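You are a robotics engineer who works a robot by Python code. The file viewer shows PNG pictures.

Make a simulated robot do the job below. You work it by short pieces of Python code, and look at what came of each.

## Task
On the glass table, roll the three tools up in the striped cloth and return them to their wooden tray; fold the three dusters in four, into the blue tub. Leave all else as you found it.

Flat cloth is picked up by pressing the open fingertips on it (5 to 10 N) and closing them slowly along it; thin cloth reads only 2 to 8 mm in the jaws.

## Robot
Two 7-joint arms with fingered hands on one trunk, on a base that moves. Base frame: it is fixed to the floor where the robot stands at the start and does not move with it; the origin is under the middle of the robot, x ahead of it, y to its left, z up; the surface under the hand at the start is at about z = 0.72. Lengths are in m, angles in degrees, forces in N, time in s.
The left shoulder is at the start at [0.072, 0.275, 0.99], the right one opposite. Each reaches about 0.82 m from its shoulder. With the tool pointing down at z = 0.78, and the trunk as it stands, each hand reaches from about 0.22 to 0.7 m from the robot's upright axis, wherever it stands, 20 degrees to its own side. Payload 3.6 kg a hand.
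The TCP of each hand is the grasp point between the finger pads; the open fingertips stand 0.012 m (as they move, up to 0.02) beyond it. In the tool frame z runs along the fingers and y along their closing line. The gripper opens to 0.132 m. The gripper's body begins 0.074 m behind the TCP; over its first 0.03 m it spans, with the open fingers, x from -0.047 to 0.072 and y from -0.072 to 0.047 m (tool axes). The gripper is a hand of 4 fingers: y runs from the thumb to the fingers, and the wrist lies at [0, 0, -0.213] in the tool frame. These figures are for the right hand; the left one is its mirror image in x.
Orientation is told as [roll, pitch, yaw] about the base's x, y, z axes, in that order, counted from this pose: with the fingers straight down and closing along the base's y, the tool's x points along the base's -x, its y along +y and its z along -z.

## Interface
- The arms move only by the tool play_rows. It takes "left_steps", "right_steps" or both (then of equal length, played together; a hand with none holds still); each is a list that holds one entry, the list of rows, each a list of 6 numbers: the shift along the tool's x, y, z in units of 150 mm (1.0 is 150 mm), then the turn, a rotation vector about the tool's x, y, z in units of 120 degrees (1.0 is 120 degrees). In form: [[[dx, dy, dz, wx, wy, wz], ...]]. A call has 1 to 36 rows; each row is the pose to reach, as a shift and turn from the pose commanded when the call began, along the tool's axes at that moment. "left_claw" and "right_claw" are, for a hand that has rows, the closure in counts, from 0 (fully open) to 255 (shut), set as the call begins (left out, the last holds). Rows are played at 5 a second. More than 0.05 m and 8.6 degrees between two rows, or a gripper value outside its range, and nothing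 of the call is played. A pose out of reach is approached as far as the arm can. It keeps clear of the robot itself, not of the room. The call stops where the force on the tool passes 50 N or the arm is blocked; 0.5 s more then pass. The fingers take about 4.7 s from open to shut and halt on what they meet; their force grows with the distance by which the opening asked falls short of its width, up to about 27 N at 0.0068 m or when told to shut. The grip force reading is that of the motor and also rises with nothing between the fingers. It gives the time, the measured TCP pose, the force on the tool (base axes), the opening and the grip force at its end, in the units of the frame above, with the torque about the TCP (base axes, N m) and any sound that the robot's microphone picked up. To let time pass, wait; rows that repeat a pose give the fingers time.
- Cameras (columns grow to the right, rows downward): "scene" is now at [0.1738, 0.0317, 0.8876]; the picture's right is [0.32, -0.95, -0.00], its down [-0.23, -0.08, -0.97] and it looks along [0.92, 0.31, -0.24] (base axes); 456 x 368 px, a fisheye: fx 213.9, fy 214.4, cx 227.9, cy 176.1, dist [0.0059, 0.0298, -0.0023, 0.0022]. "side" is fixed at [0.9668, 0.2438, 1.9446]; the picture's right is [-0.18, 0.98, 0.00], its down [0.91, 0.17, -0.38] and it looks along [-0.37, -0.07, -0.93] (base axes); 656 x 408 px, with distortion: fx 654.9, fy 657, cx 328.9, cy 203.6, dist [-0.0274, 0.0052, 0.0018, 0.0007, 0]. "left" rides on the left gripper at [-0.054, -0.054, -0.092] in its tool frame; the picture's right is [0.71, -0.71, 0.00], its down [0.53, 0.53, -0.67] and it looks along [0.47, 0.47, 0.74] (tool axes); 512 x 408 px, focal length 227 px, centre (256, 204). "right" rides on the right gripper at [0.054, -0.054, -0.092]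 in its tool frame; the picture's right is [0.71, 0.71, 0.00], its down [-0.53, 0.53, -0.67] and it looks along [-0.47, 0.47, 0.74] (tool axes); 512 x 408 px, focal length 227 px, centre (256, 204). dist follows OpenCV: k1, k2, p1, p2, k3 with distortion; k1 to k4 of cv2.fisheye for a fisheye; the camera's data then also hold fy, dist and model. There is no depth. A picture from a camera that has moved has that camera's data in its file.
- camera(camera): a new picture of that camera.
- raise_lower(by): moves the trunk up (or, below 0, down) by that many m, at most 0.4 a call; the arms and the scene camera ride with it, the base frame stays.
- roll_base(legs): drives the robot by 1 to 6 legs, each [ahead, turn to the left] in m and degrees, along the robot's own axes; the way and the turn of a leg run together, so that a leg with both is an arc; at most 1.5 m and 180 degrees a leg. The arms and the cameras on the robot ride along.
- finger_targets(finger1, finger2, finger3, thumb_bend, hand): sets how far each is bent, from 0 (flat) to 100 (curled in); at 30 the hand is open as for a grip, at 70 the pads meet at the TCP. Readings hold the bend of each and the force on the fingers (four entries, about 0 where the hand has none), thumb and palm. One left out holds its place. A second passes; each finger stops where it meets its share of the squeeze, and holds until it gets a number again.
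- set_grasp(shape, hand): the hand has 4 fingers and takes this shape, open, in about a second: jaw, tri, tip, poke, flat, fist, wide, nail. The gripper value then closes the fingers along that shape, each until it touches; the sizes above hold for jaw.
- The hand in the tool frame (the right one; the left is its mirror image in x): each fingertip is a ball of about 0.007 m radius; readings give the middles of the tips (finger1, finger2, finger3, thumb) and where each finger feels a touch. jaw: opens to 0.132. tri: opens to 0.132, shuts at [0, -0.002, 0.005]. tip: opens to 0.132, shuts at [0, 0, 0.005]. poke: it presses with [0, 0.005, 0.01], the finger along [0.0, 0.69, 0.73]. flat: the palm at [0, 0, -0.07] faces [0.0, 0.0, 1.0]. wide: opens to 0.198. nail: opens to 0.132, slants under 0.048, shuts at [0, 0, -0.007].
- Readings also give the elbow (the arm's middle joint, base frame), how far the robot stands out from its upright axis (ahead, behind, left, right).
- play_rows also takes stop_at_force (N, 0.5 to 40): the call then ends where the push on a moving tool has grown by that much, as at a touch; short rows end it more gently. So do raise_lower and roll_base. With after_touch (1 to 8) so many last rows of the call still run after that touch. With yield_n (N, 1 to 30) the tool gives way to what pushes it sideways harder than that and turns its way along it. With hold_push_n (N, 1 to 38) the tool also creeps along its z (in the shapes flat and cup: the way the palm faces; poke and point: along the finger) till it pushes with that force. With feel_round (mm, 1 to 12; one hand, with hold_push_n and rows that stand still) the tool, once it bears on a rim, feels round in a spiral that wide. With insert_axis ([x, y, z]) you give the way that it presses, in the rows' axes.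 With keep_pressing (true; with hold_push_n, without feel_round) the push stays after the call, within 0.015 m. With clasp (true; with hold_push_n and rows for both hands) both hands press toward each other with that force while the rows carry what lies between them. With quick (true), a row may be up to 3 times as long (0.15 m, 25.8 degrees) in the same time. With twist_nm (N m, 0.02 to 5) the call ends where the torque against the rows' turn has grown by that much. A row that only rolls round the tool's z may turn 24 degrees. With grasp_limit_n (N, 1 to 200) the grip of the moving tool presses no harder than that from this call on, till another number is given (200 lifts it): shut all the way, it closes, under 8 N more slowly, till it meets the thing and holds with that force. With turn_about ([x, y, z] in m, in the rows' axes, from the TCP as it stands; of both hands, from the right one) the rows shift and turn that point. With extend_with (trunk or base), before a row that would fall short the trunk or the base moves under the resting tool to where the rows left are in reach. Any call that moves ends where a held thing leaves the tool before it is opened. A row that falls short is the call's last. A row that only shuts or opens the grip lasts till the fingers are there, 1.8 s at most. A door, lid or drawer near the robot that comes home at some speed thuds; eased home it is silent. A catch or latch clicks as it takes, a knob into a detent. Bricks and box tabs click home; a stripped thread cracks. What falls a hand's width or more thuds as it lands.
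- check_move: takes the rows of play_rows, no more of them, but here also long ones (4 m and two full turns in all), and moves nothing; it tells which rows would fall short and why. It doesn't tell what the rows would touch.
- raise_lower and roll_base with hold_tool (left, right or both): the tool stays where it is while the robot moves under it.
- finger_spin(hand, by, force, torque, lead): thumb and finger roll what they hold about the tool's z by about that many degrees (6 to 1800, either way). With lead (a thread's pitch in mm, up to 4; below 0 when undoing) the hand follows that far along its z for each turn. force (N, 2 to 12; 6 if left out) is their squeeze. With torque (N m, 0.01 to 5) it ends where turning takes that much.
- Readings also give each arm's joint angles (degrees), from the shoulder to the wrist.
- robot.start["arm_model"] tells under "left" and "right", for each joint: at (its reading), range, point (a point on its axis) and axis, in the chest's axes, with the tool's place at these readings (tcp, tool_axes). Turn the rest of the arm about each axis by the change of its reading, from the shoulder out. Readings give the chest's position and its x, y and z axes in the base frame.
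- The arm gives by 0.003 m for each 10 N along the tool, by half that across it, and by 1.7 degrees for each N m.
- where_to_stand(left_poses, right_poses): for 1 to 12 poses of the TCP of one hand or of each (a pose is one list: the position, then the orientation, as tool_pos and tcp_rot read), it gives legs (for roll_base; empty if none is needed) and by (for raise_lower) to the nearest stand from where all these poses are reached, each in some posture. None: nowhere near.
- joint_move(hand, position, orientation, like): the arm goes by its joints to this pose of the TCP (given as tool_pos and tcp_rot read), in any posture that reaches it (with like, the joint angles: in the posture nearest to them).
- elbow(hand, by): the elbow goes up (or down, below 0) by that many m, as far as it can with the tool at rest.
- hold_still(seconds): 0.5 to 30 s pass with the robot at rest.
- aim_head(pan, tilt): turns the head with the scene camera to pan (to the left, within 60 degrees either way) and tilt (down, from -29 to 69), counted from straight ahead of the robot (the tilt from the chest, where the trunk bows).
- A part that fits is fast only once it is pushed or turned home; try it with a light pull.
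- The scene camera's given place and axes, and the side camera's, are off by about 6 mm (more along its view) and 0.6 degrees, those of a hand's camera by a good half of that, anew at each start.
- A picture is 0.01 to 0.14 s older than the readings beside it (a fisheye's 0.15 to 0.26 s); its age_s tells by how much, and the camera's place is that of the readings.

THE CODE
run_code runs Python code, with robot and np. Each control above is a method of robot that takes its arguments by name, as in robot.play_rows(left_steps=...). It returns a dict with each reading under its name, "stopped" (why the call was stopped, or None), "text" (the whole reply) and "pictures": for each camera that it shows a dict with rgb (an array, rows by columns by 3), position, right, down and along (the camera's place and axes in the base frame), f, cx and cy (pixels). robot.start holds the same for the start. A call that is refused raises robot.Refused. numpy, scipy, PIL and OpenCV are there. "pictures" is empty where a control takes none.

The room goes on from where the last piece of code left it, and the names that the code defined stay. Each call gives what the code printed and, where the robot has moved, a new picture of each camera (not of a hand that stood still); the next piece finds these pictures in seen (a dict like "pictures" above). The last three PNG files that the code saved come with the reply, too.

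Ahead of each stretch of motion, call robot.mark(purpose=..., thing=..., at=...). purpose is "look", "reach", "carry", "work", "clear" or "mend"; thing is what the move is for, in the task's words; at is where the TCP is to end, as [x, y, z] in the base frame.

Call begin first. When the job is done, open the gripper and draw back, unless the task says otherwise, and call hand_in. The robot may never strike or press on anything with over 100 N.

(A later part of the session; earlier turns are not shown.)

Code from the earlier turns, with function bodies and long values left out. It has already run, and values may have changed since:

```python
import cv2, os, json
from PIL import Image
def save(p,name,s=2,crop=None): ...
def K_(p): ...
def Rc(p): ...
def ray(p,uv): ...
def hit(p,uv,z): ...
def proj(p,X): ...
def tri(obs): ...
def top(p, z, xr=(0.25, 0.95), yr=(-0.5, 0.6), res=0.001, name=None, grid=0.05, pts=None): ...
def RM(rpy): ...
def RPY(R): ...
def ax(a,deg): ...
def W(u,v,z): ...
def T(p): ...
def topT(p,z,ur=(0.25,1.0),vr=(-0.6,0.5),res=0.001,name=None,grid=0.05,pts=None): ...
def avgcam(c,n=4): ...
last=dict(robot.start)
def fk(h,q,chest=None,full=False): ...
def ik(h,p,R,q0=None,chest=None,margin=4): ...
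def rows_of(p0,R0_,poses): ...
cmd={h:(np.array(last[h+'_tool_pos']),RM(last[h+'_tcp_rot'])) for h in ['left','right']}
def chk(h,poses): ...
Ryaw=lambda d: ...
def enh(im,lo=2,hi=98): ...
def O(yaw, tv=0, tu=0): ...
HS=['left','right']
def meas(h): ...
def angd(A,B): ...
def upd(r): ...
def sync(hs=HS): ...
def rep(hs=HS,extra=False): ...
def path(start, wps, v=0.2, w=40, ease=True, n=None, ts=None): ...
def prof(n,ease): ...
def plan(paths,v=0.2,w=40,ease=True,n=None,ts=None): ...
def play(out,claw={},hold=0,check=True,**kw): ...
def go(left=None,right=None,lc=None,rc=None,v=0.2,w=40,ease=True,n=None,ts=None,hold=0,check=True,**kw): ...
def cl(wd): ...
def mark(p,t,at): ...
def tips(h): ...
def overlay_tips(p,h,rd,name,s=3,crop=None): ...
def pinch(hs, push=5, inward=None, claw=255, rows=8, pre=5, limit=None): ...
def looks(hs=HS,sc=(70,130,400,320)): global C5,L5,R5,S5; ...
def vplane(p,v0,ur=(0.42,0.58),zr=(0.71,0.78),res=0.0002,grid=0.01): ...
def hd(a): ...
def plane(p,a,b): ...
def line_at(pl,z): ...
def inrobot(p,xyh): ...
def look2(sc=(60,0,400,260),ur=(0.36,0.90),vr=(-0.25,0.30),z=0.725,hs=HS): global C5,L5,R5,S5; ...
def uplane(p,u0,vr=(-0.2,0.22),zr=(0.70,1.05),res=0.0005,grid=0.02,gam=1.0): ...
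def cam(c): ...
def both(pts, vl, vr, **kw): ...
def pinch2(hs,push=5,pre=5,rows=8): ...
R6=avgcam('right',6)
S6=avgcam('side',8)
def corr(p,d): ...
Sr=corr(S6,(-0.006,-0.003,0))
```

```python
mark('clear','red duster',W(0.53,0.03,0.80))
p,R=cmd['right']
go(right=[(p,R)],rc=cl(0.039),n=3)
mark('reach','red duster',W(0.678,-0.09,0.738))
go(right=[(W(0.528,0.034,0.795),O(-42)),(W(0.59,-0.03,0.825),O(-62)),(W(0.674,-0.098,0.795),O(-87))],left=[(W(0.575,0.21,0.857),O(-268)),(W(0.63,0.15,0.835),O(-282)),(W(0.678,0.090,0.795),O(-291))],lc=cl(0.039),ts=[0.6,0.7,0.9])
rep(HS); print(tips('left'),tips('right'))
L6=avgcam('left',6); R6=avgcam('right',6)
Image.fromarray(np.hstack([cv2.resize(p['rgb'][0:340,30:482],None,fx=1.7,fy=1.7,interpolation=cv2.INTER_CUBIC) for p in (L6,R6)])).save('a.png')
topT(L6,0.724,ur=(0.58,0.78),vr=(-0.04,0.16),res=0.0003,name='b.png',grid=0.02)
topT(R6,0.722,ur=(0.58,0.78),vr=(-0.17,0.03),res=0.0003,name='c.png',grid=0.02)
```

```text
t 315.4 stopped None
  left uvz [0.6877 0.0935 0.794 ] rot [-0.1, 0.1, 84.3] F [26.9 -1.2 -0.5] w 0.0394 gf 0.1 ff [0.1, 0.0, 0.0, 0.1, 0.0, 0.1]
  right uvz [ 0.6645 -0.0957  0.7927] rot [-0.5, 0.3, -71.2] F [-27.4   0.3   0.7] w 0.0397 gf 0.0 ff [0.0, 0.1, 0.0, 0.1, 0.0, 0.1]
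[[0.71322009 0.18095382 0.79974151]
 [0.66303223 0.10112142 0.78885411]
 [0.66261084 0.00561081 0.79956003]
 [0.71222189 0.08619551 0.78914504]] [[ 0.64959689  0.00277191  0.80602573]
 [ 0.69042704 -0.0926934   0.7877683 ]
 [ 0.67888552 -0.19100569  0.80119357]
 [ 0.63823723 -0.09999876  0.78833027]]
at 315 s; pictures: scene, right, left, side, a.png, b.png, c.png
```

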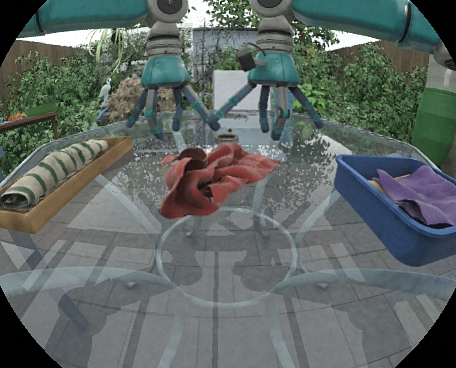

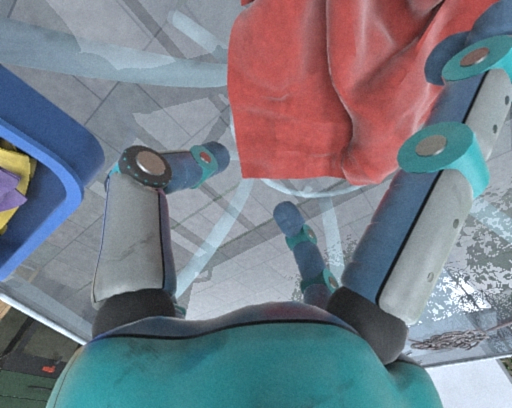

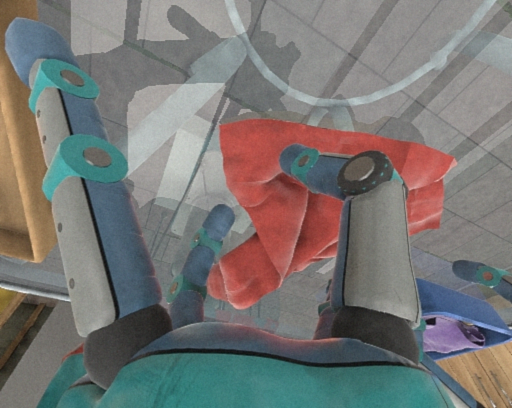

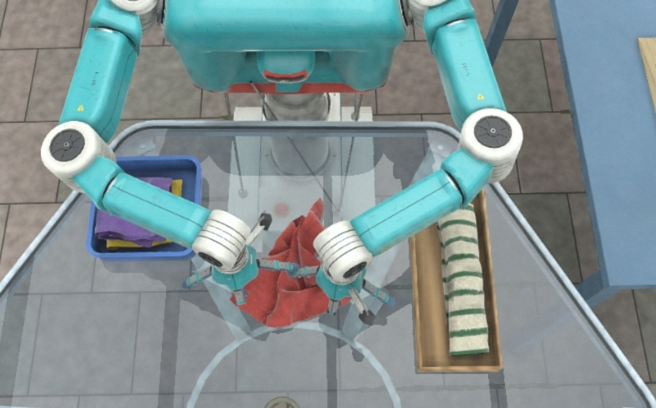

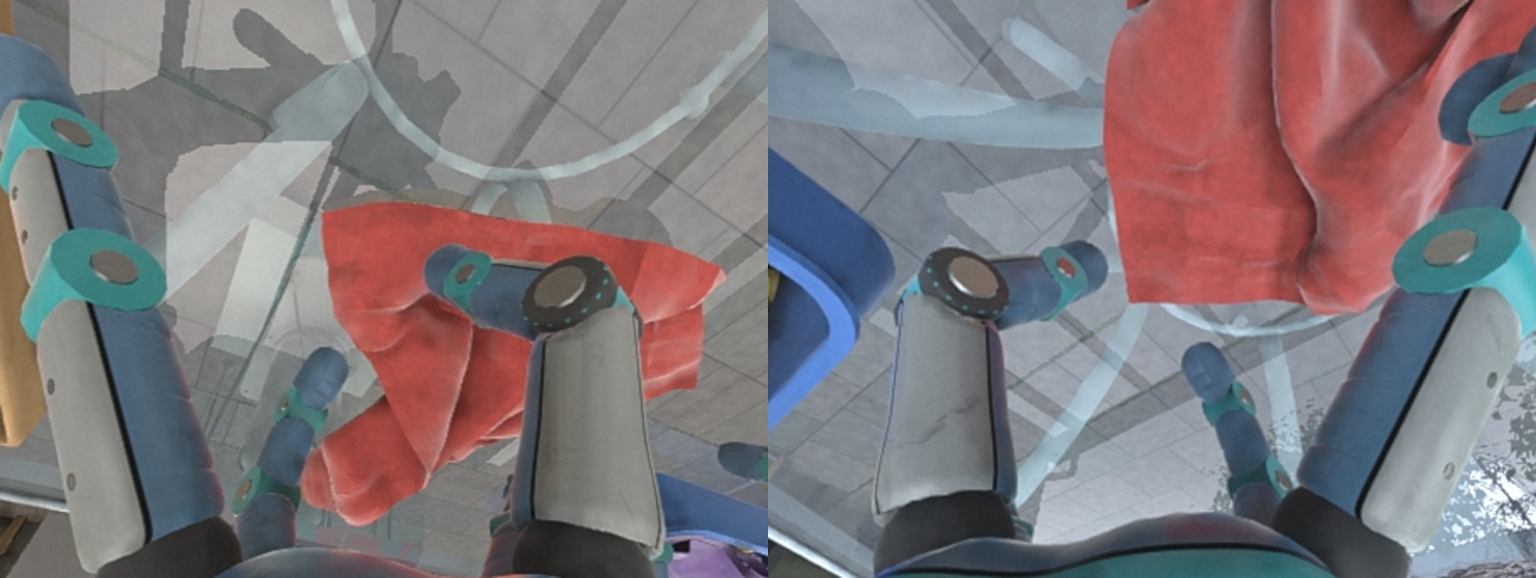

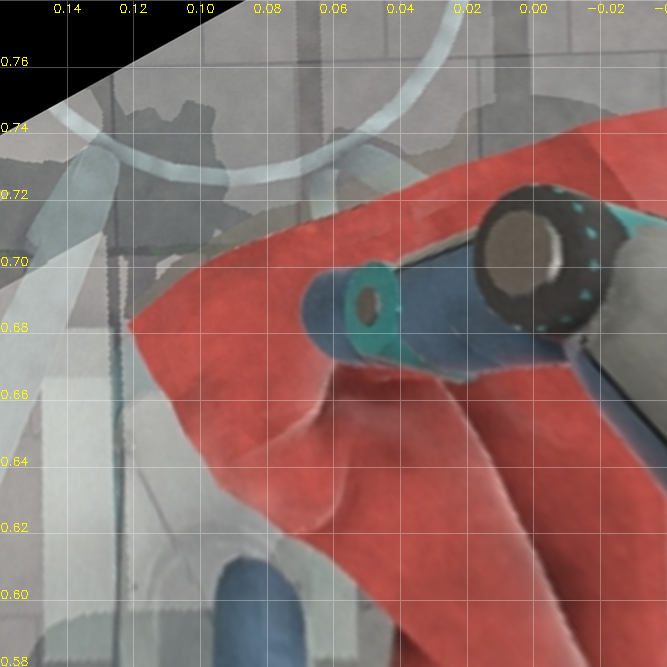

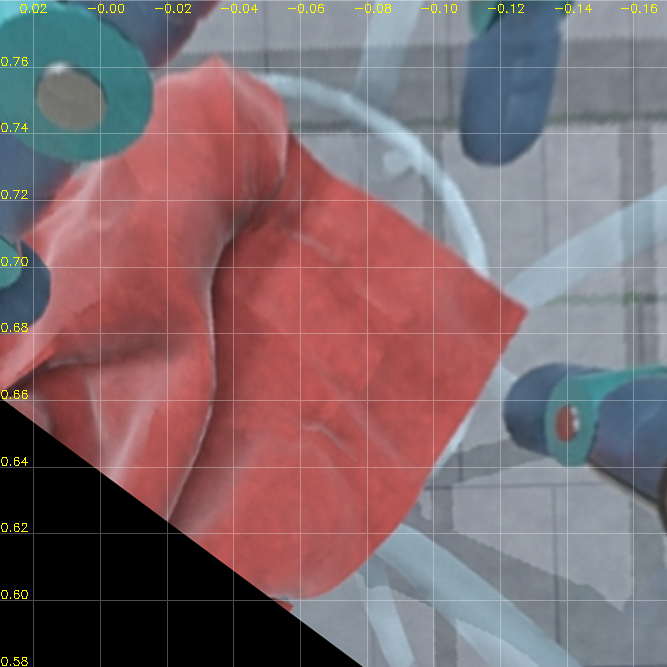

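```python
print('commanded pose is now' in last['text'])
if 'commanded pose is now' not in last['text']:
    cmd['left']=(W(0.678,0.090,0.795),O(-291)); cmd['right']=(W(0.674,-0.098,0.795),O(-87))
mark('mend','red duster',W(0.677,-0.095,0.775))
go(left=[(W(0.678,0.089,0.778),O(-272))],right=[(W(0.675,-0.095,0.776),O(-67))],n=4,check=False)
rep(HS); print(tips('left'),tips('right'))
L6=avgcam('left',6); R6=avgcam('right',6)
Image.fromarray(np.hstack([cv2.resize(p['rgb'][0:340,30:482],None,fx=1.7,fy=1.7,interpolation=cv2.INTER_CUBIC) for p in (L6,R6)])).save('a.png')
topT(L6,0.724,ur=(0.58,0.78),vr=(-0.04,0.16),res=0.0003,name='b.png',grid=0.02)
topT(R6,0.722,ur=(0.58,0.78),vr=(-0.17,0.03),res=0.0003,name='c.png',grid=0.02)
```

```text
False
t 316.7 stopped None
  left uvz [0.6778 0.0894 0.7751] rot [0.2, -0.1, 98.6] F [-0.2 -0.2  0.3] w 0.0394 gf 0.1 ff [0.0, 0.0, 0.0, 0.1, 0.1, 0.1]
  right uvz [ 0.6751 -0.096   0.7756] rot [0.1, 0.3, -56.7] F [-0.2 -0.3  0.3] w 0.0397 gf 0.0 ff [0.0, 0.1, 0.1, 0.0, 0.1, 0.0]
[[ 0.68095805  0.18045192  0.78115791]
 [ 0.65198749  0.09073682  0.77009097]
 [ 0.67463072 -0.00534666  0.78423517]
 [ 0.70334053  0.08842261  0.77011033]] [[ 0.63757701 -0.00889823  0.78449572]
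 [ 0.69940574 -0.08659301  0.77094144]
 [ 0.71271369 -0.18471847  0.78409599]
 [ 0.65070355 -0.10673145  0.77095155]]
at 317 s; pictures: scene, right, left, side, a.png, b.png, c.png
```

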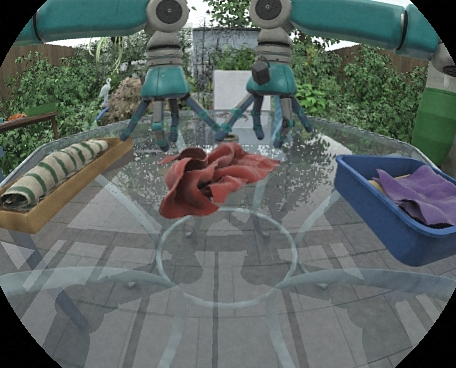

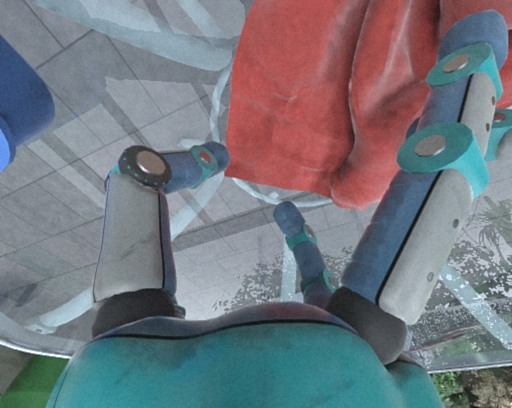

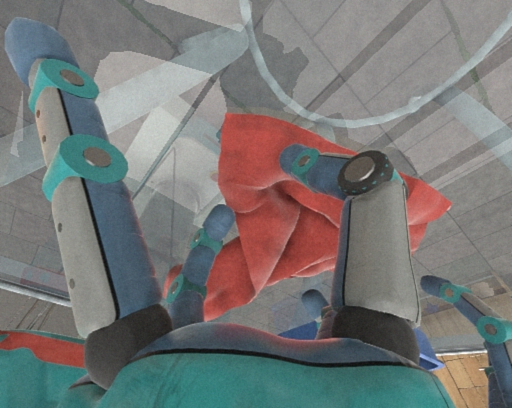

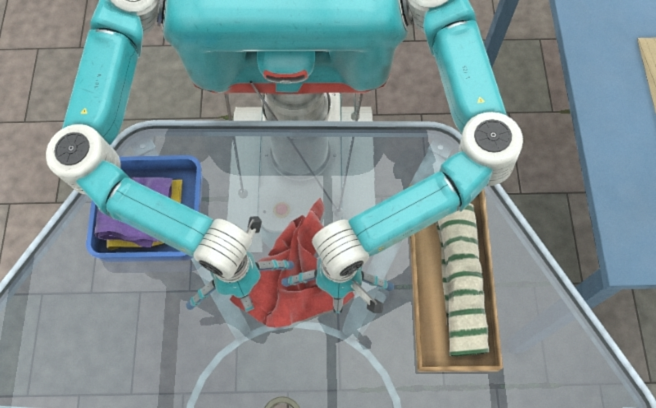

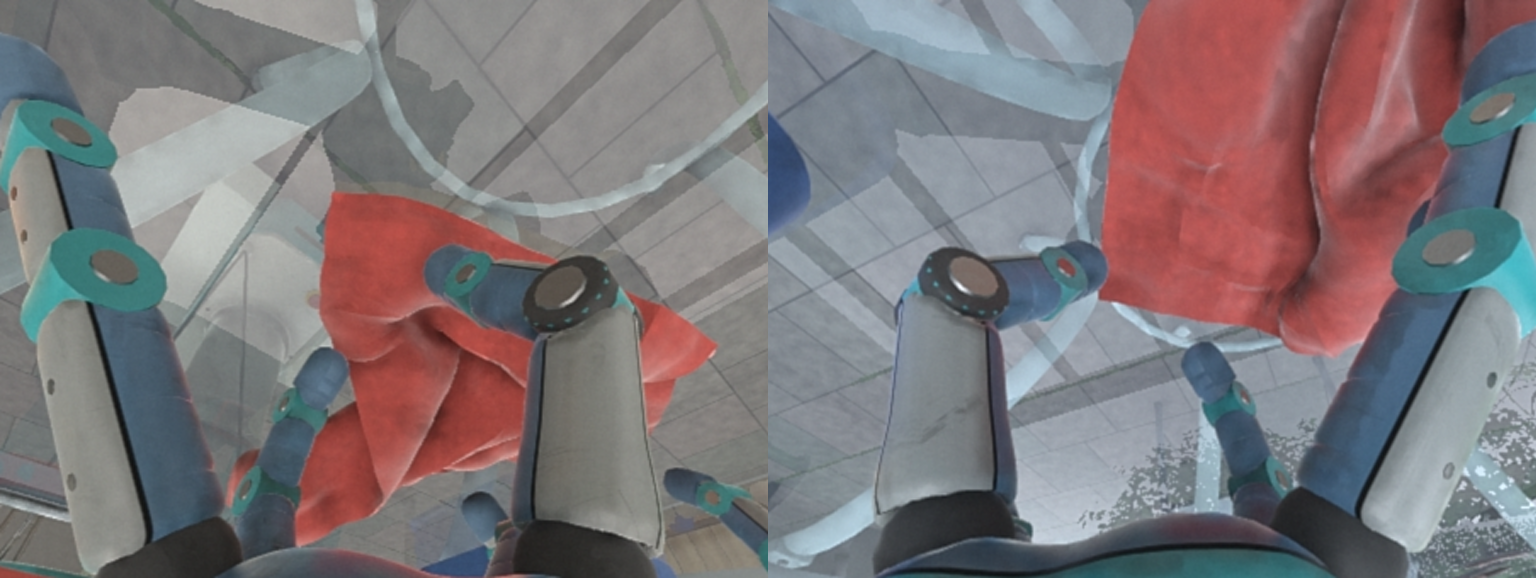

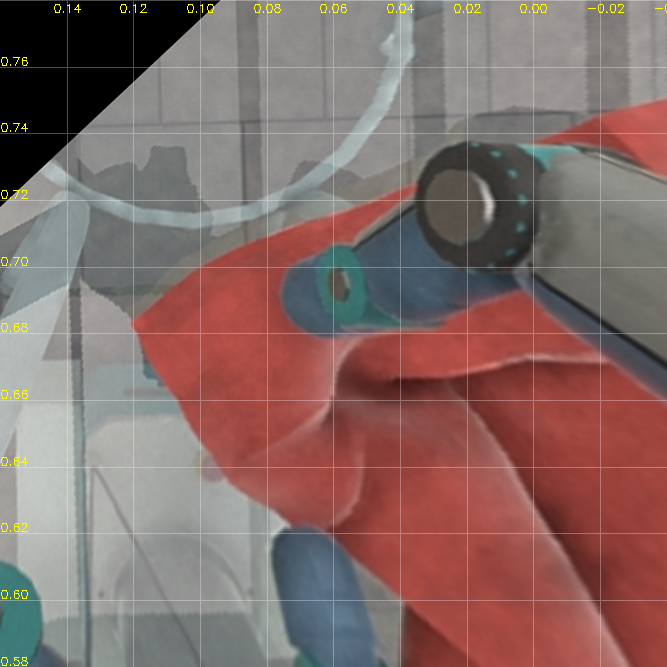

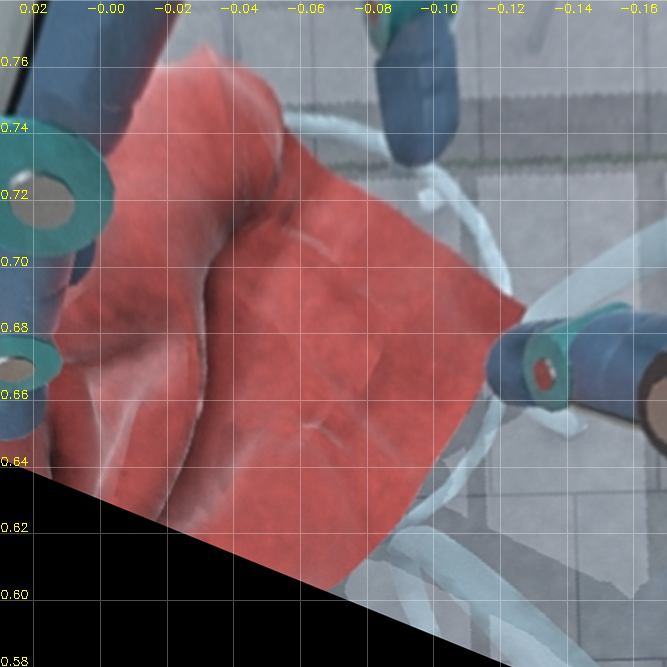

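```python
mark('reach','red duster',W(0.682,-0.091,0.732))
go(left=[(W(0.675,0.0855,0.7395),O(-271))],right=[(W(0.682,-0.091,0.737),O(-65))],v=0.06)
rep(HS)
pinch2(HS,push=5,pre=5,rows=5)
look2(sc=(100,60,400,260),ur=(0.42,0.89),vr=(-0.25,0.25),hs=HS)
```

```text
t 318.0 stopped None
  left uvz [0.6746 0.0857 0.7373] rot [0.0, -0.1, 99.8] F [-0.2 -0.5  0.3] w 0.0394 gf 0.0 ff [0.0, 0.0, 0.0, 0.0, 0.1, 0.0]
  right uvz [ 0.6817 -0.0915  0.7365] rot [0.3, 0.2, -54.7] F [-0.1 -0.4  0.5] w 0.0397 gf 0.0 ff [0.0, 0.0, 0.0, 0.1, 0.0, 0.0]
t 319.1 stopped None
  left uvz [0.6749 0.0857 0.7335] rot [-0.1, -0.1, 99.7] F [-0.3 -0.2  4.6] w 0.0402 gf 0.2 ff [0.0, 0.1, 0.0, 0.0, 0.0, 0.0]
  right uvz [ 0.6821 -0.0921  0.7304] rot [0.3, 0.2, -54.7] F [-0.8 -0.9  5.2] w 0.04 gf 0.1 ff [0.0, 0.1, 0.0, 0.1, 0.1, 0.0]
t 322.6 stopped None
  left uvz [0.675  0.0855 0.7354] rot [-0.1, -0.1, 99.8] F [-0.1  0.1  4.9] w 0.0 gf 9.8 ff [0.0, 0.0, 0.0, 0.1, 0.0, 0.0]
    tips [[-0.0767, 0.0004, 0.0042], [0.0003, 0.0076, 0.0077], [0.0807, 0.0001, 0.0018], [-0.0001, -0.0061, 0.0068]] bend [26.0, 68.0, 22.0, 70.0] q [91.3, 35.0, -77.8, 78.2, 90.0, -83.8, -119.2]
  right uvz [ 0.6822 -0.0914  0.7336] rot [0.5, 0.3, -54.7] F [0.4 0.4 4.7] w 0.0 gf 10.4 ff [0.0, 0.1, 0.0, 0.1, 0.0, 0.0]
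    tips [[0.0768, 0.0007, 0.0026], [0.0001, 0.002, 0.0072], [-0.08, 0.0004, 0.0022], [0.0001, -0.0086, 0.0081]] bend [26.0, 70.0, 23.0, 70.0] q [87.7, 29.5, -70.0, 73.4, 83.7, -88.7, 36.1]
at 323 s; pictures: scene, right, left, side, a.png, b.png, c.png
```

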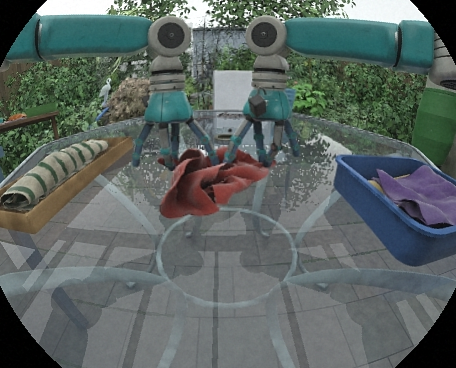

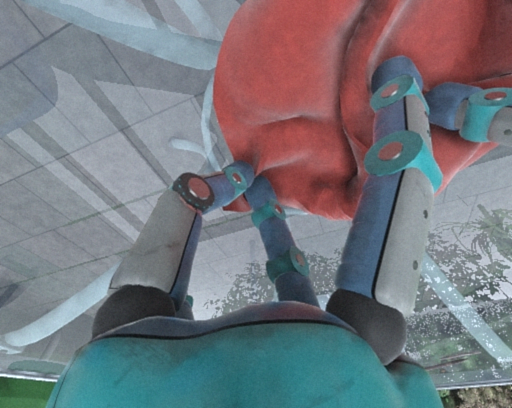

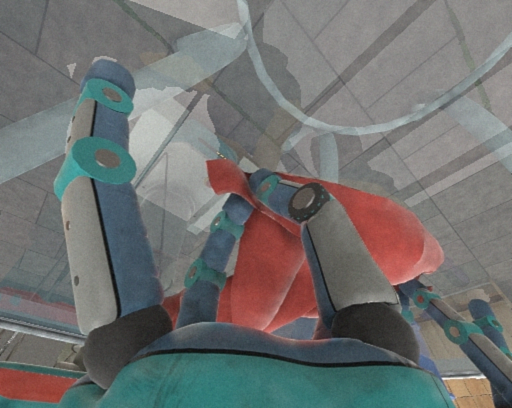

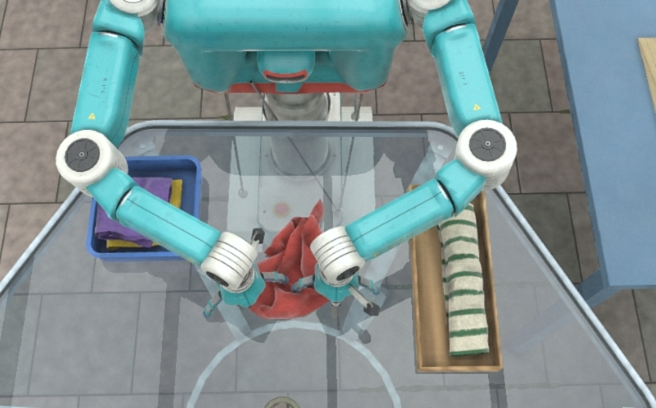

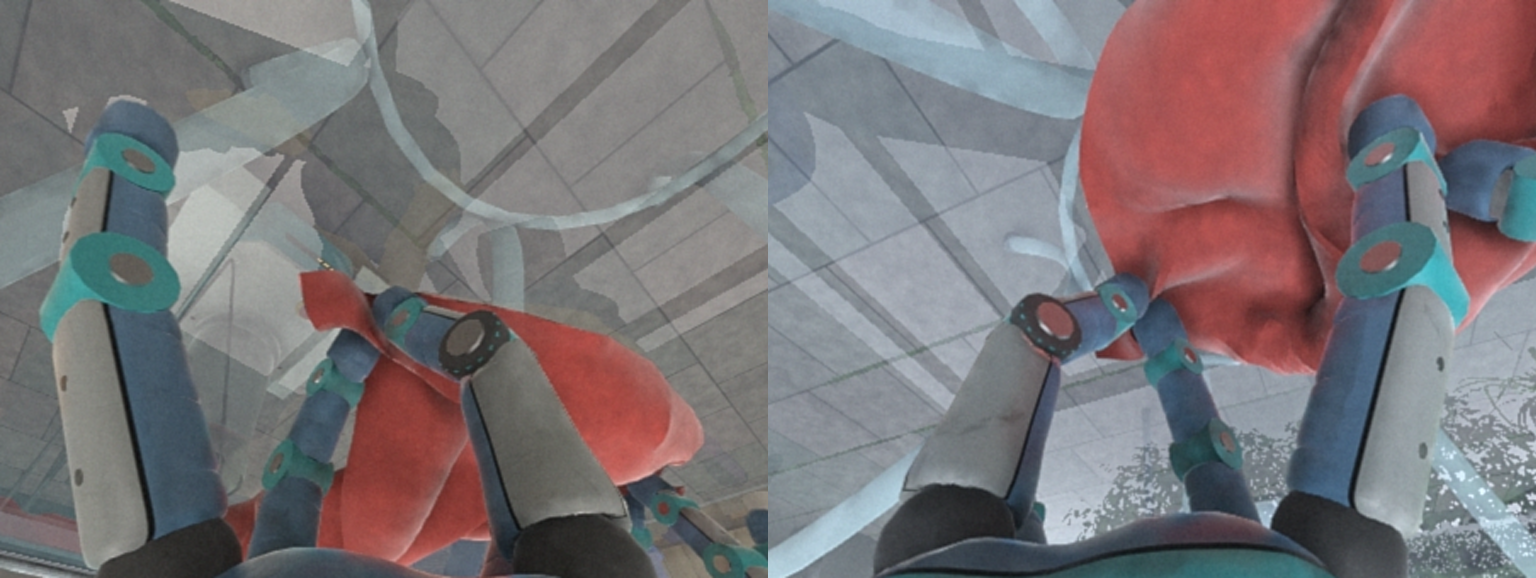

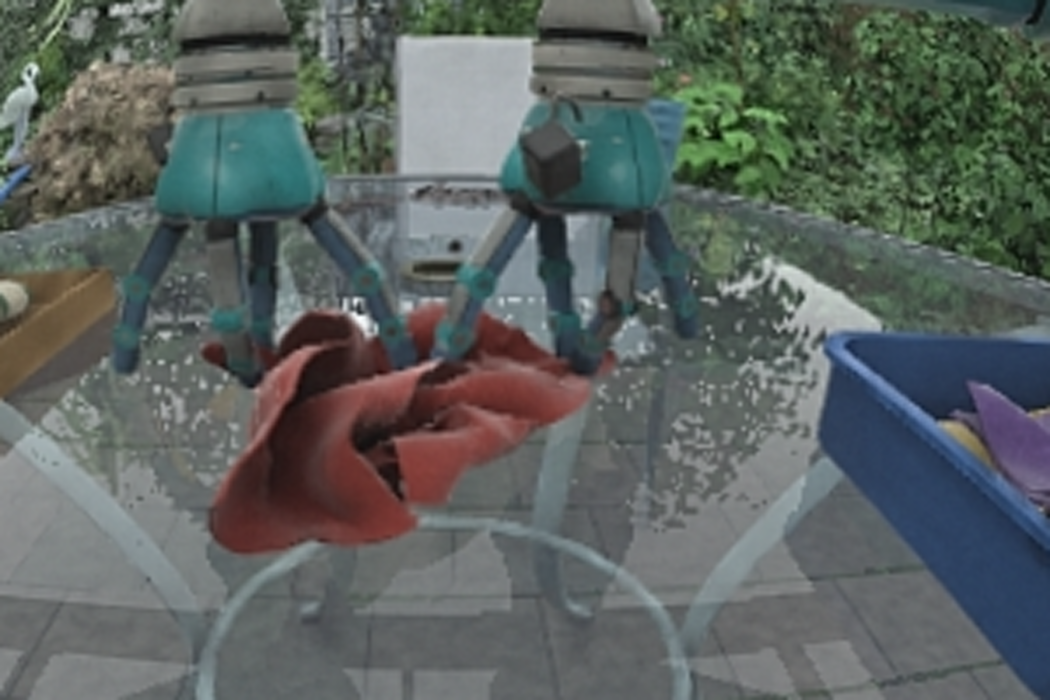

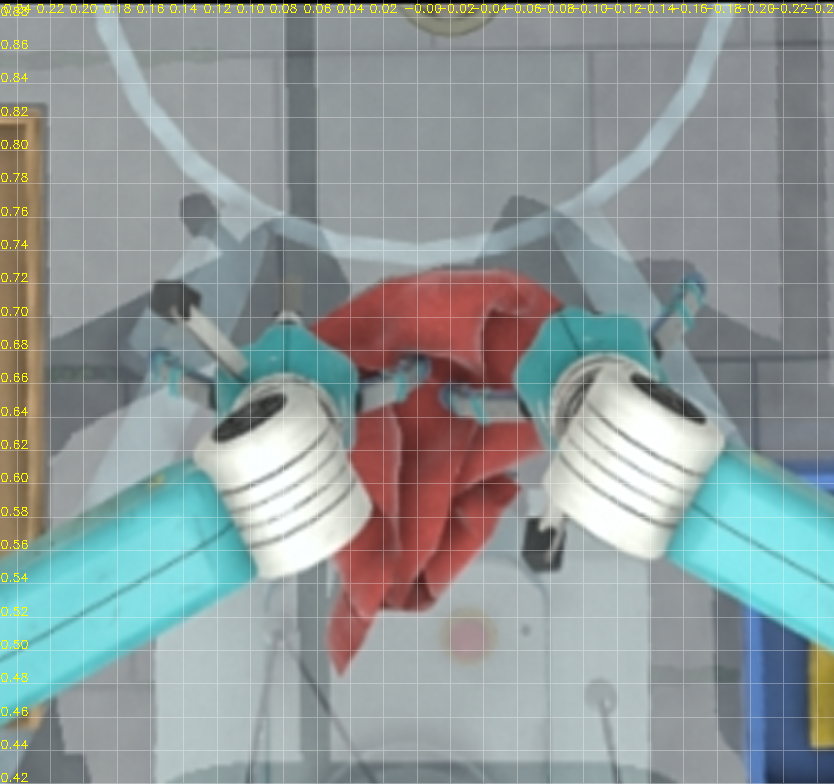

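```python
mark('work','red duster',W(0.672,0.0,0.775))
go(left=[(W(0.672,0.090,0.775),O(-275))],right=[(W(0.677,-0.093,0.773),O(-62))],v=0.06)
rep(HS,True)
look2(sc=(100,60,400,260),ur=(0.42,0.89),vr=(-0.25,0.25),hs=HS)
```

```text
t 324.4 stopped None
  left uvz [0.6725 0.0904 0.7728] rot [0.1, 0.0, 95.3] F [-0.3 -0.6  0. ] w 0.0 gf 9.9 ff [0.1, 0.0, 0.1, 0.0, 0.0, 0.1]
    tips [[-0.0754, 0.0005, 0.0042], [0.0003, 0.0076, 0.0077], [0.0748, 0.0003, 0.004], [-0.0001, -0.0061, 0.0068]] bend [28.0, 68.0, 28.0, 70.0] q [93.9, 37.3, -75.5, 80.2, 92.4, -87.5, -123.2]
  right uvz [ 0.6771 -0.0933  0.771 ] rot [-0.3, 0.1, -51.6] F [-0.3 -0.6  0.3] w 0.0 gf 9.7 ff [0.1, 0.1, 0.1, 0.0, 0.1, 0.1]
    tips [[0.0767, 0.0002, 0.0043], [0.0001, 0.002, 0.0072], [-0.0747, 0.0008, 0.0036], [0.0001, -0.0086, 0.0081]] bend [27.0, 70.0, 28.0, 70.0] q [90.5, 31.0, -67.9, 75.2, 86.2, -92.9, 34.1]
at 324 s; pictures: scene, right, left, side, a.png, b.png, c.png
```

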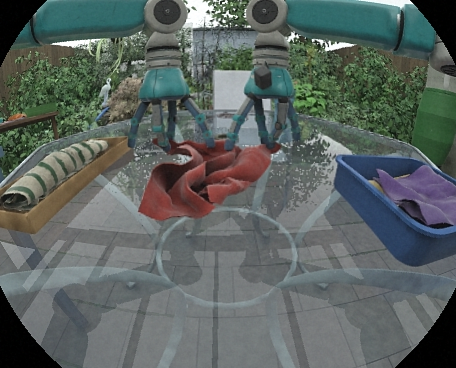

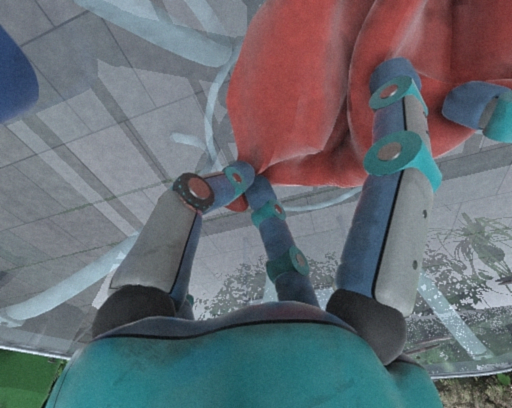

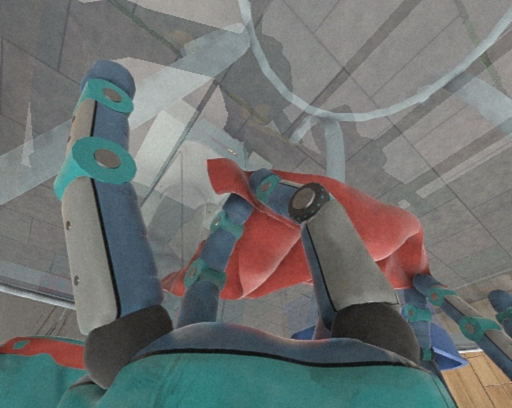

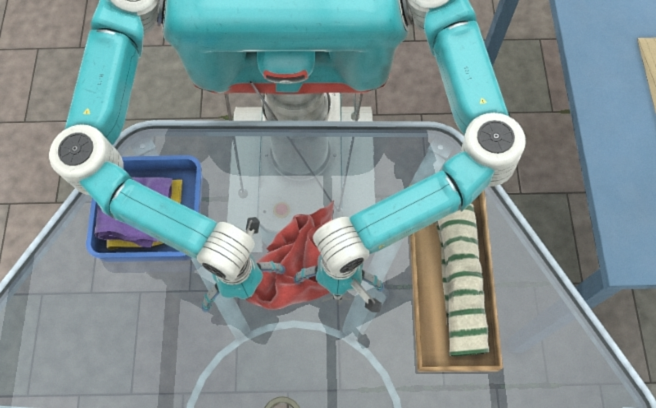

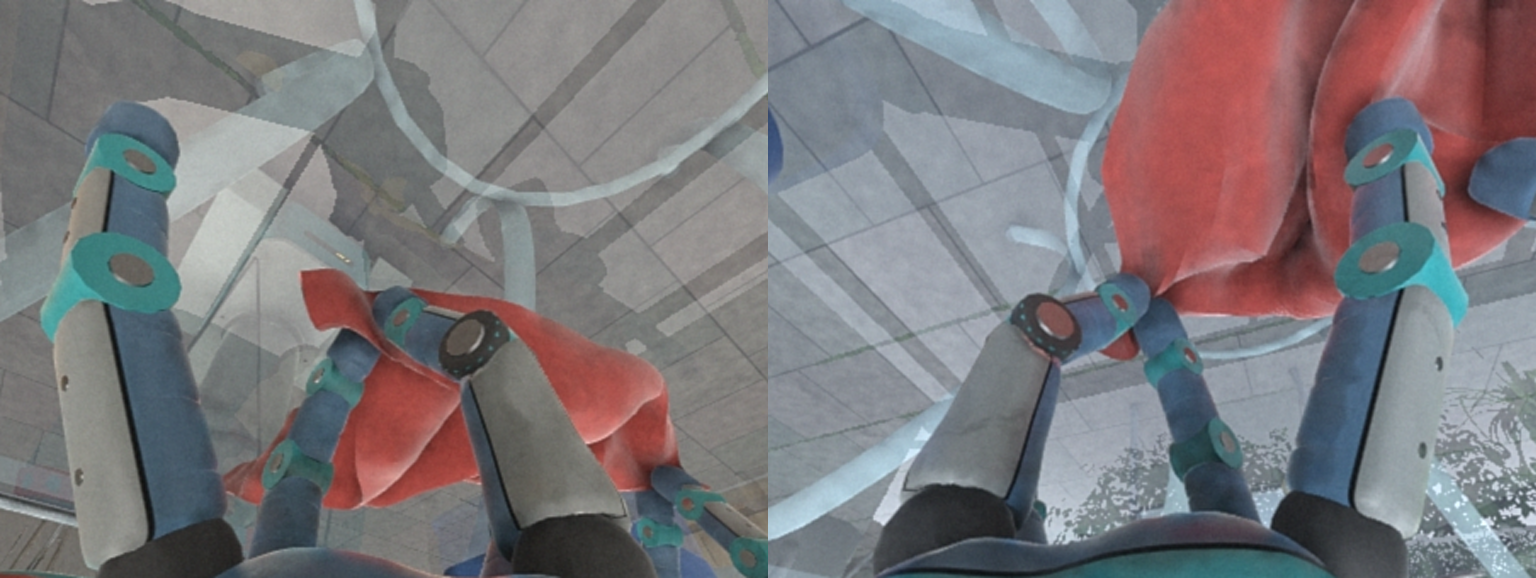

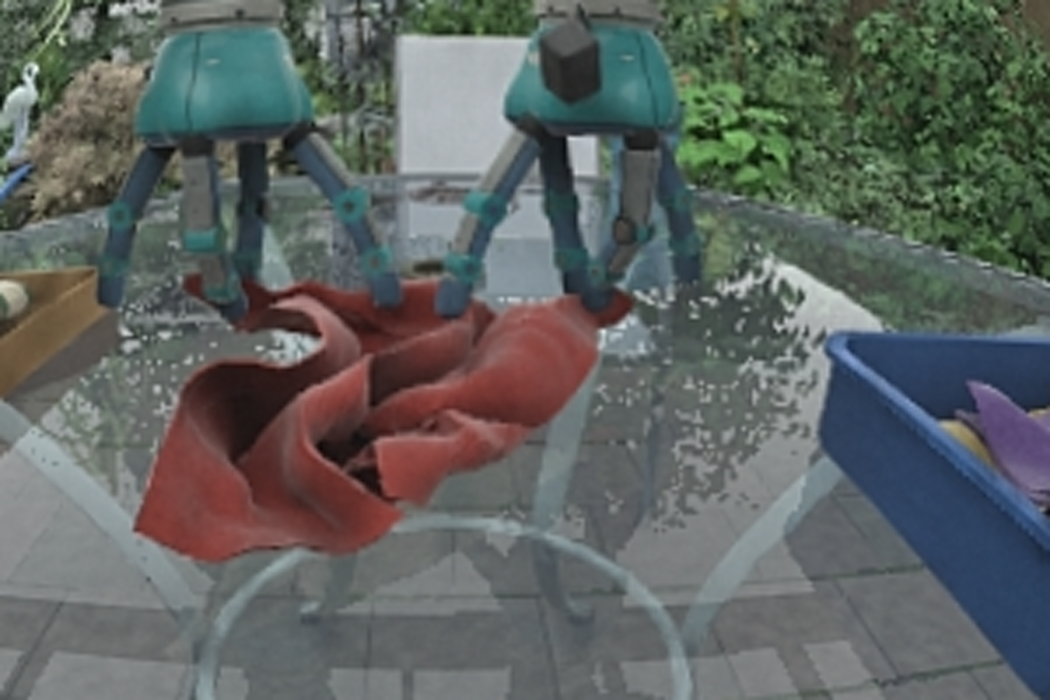

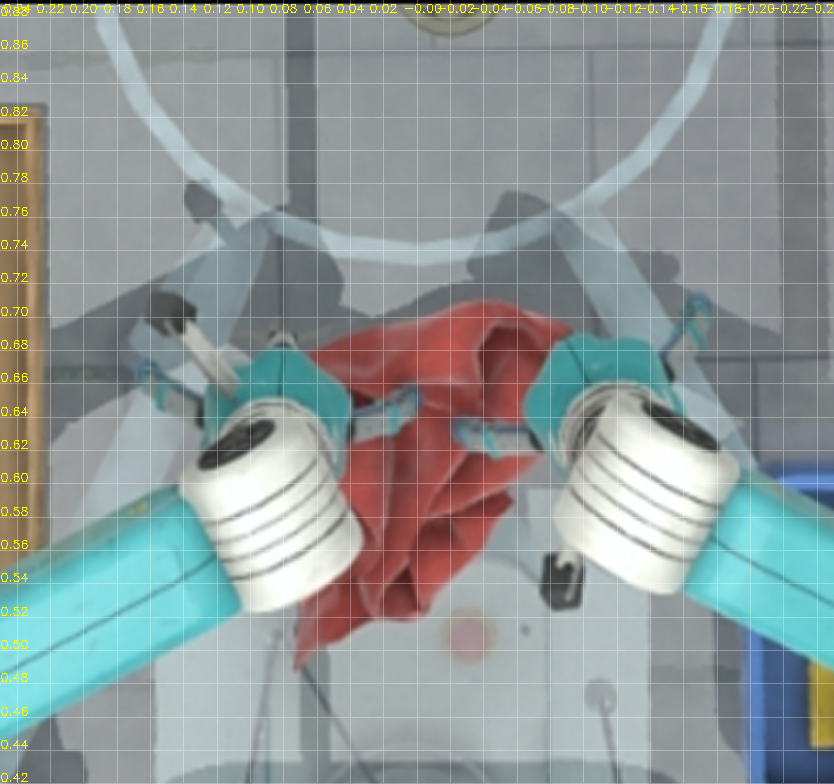

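```python
YL,YR=-303,-33
mark('work','red duster',W(0.615,0.01,1.02))
go(left=[(W(0.655,0.098,0.83),O(-286)),(W(0.632,0.103,0.92),O(-299,-2)),(W(0.618,0.105,1.02),O(YL,-8))],
   right=[(W(0.655,-0.090,0.829),O(-50)),(W(0.628,-0.087,0.919),O(-37,-2)),(W(0.612,-0.086,1.019),O(YR,-8))],ts=[0.9,1.1,1.3],hold=2)
rep(HS,True)
look2(sc=(100,0,380,260),ur=(0.42,0.80),vr=(-0.25,0.25),hs=HS)
```

```text
t 329.0 stopped None
  left uvz [0.6178 0.1057 1.0175] rot [-6.6, -4.3, 67.4] F [-0.4 -0.3  0.1] w 0.0 gf 9.9 ff [0.0, 0.0, 0.1, 0.1, 0.0, 0.0]
    tips [[-0.0754, 0.0005, 0.0042], [0.0003, 0.0076, 0.0077], [0.0748, 0.0003, 0.004], [-0.0001, -0.0061, 0.0068]] bend [28.0, 68.0, 28.0, 70.0] q [117.4, 48.9, -67.6, 87.5, 107.7, -103.6, -145.6]
  right uvz [ 0.6132 -0.085   1.0163] rot [4.1, -6.2, -22.6] F [-0.1 -0.7  0.2] w 0.0 gf 10.3 ff [0.1, 0.1, 0.1, 0.0, 0.0, 0.0]
    tips [[0.0747, 0.0001, 0.0043], [0.0001, 0.002, 0.0072], [-0.0747, 0.0008, 0.0036], [-0.0003, -0.0091, 0.0069]] bend [27.0, 70.0, 28.0, 70.0] q [119.1, 40.9, -67.4, 82.8, 107.1, -103.7, 14.3]
at 331 s; pictures: scene, right, left, side, a.png, b.png, c.png
```

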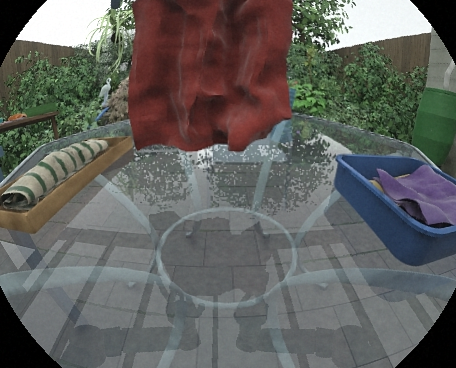

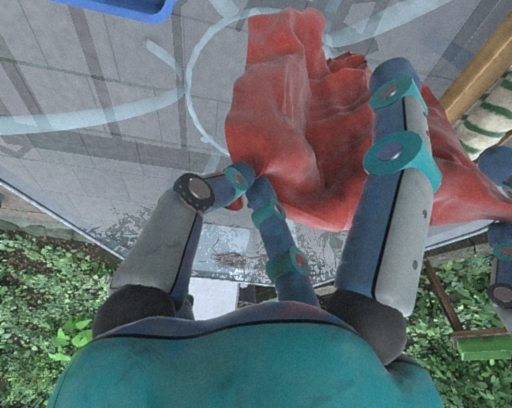

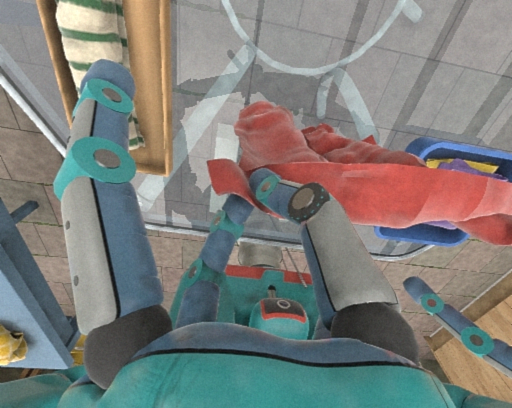

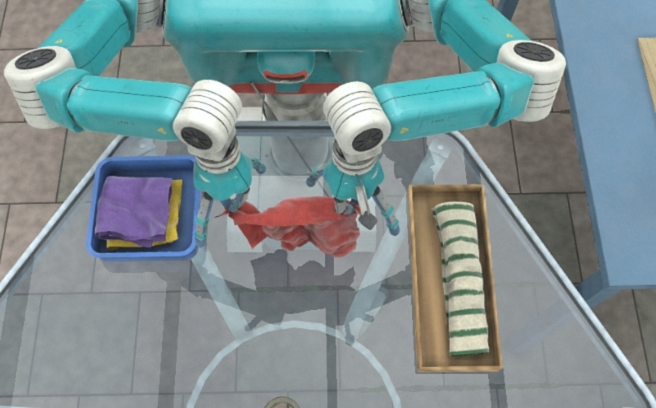

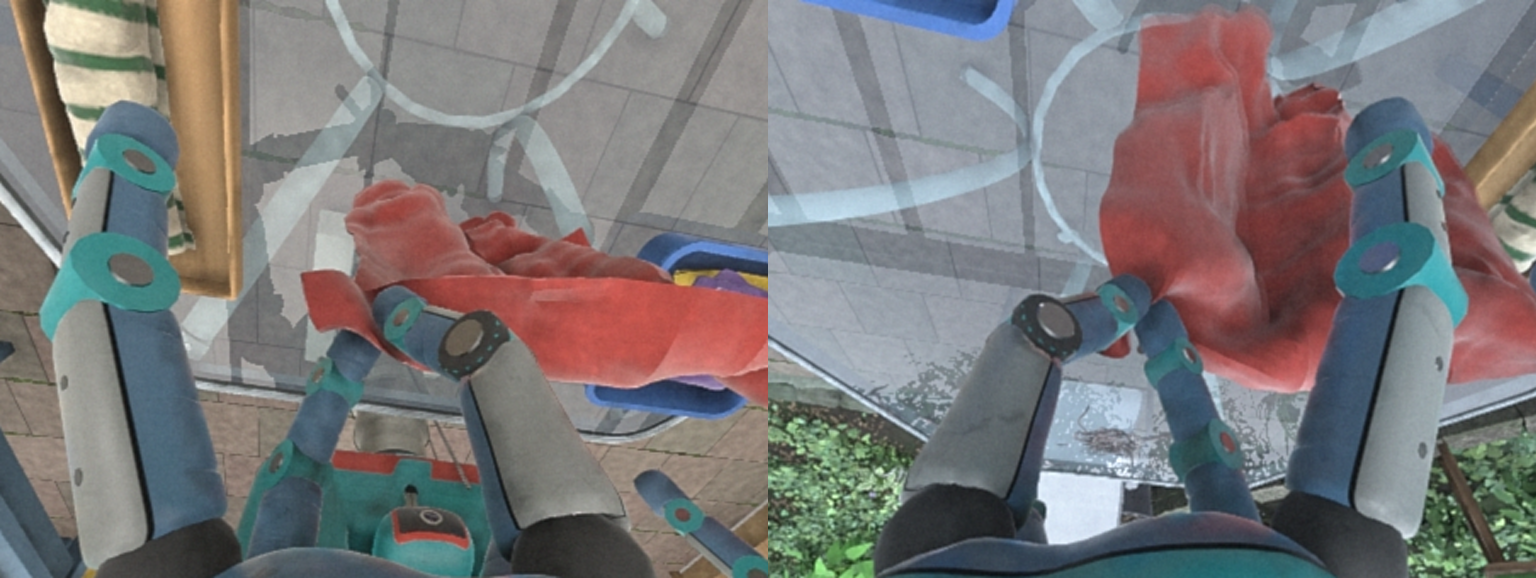

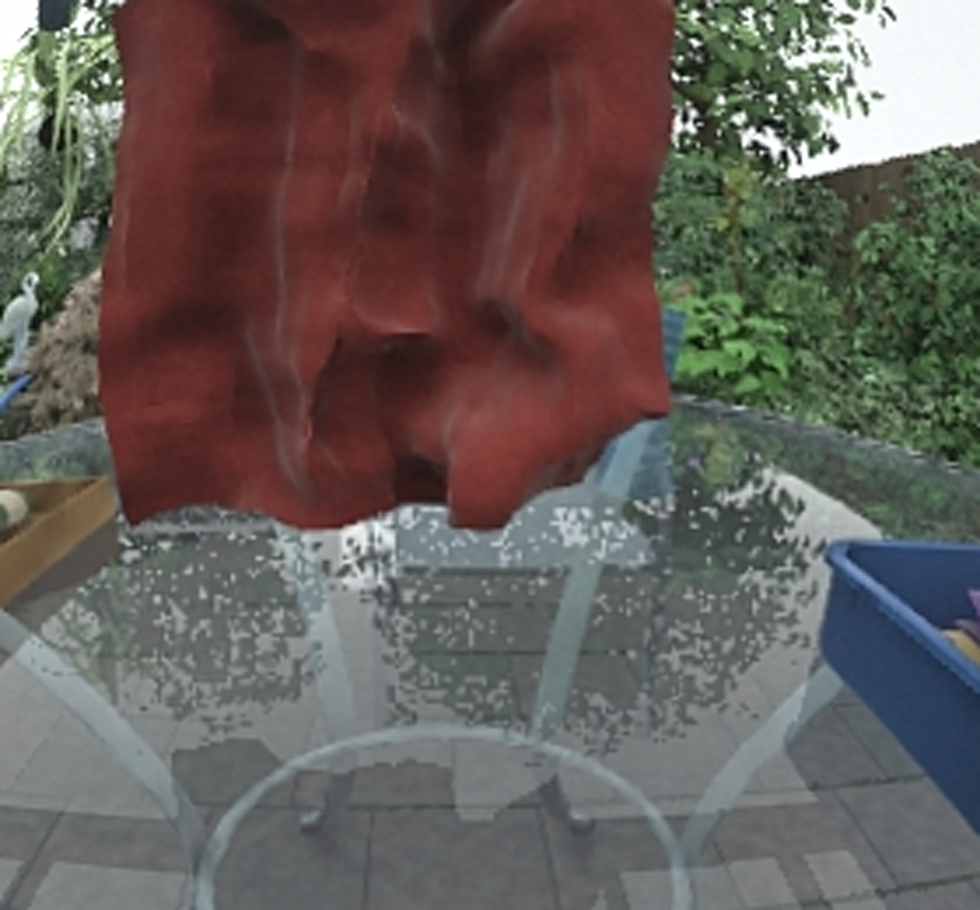

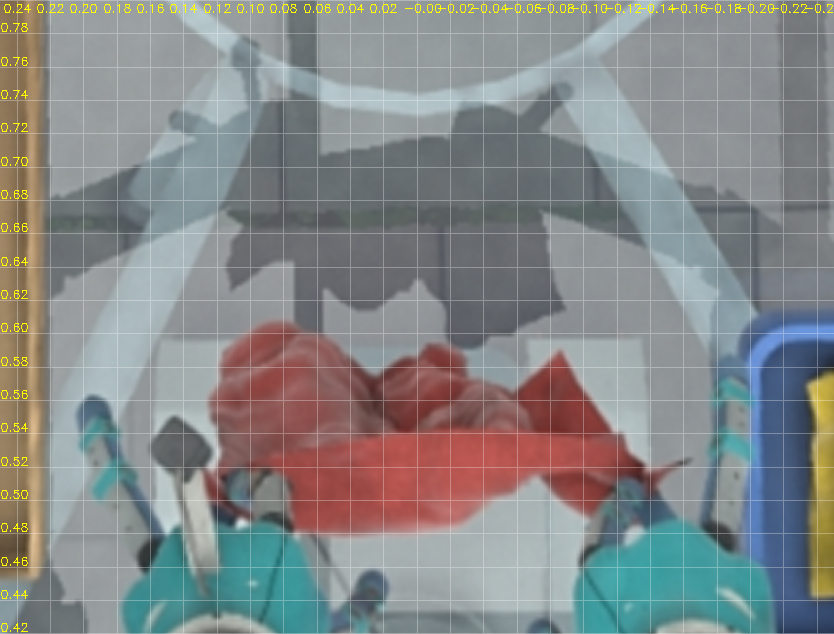

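```python
C6=cam('scene'); S6=cam('side'); L6=cam('left'); R6=cam('right')
save(C6,'a.png',4,(100,0,320,180)); save(S6,'b.png',5,(195,160,395,290))
Image.fromarray(np.hstack([cv2.resize(L6['rgb'][40:240,180:512],None,fx=2.4,fy=2.4,interpolation=cv2.INTER_CUBIC),cv2.resize(R6['rgb'][0:200,180:512],None,fx=2.4,fy=2.4,interpolation=cv2.INTER_CUBIC)])).save('c.png')
```

```text
at 331 s; pictures: a.png, b.png, c.png
```

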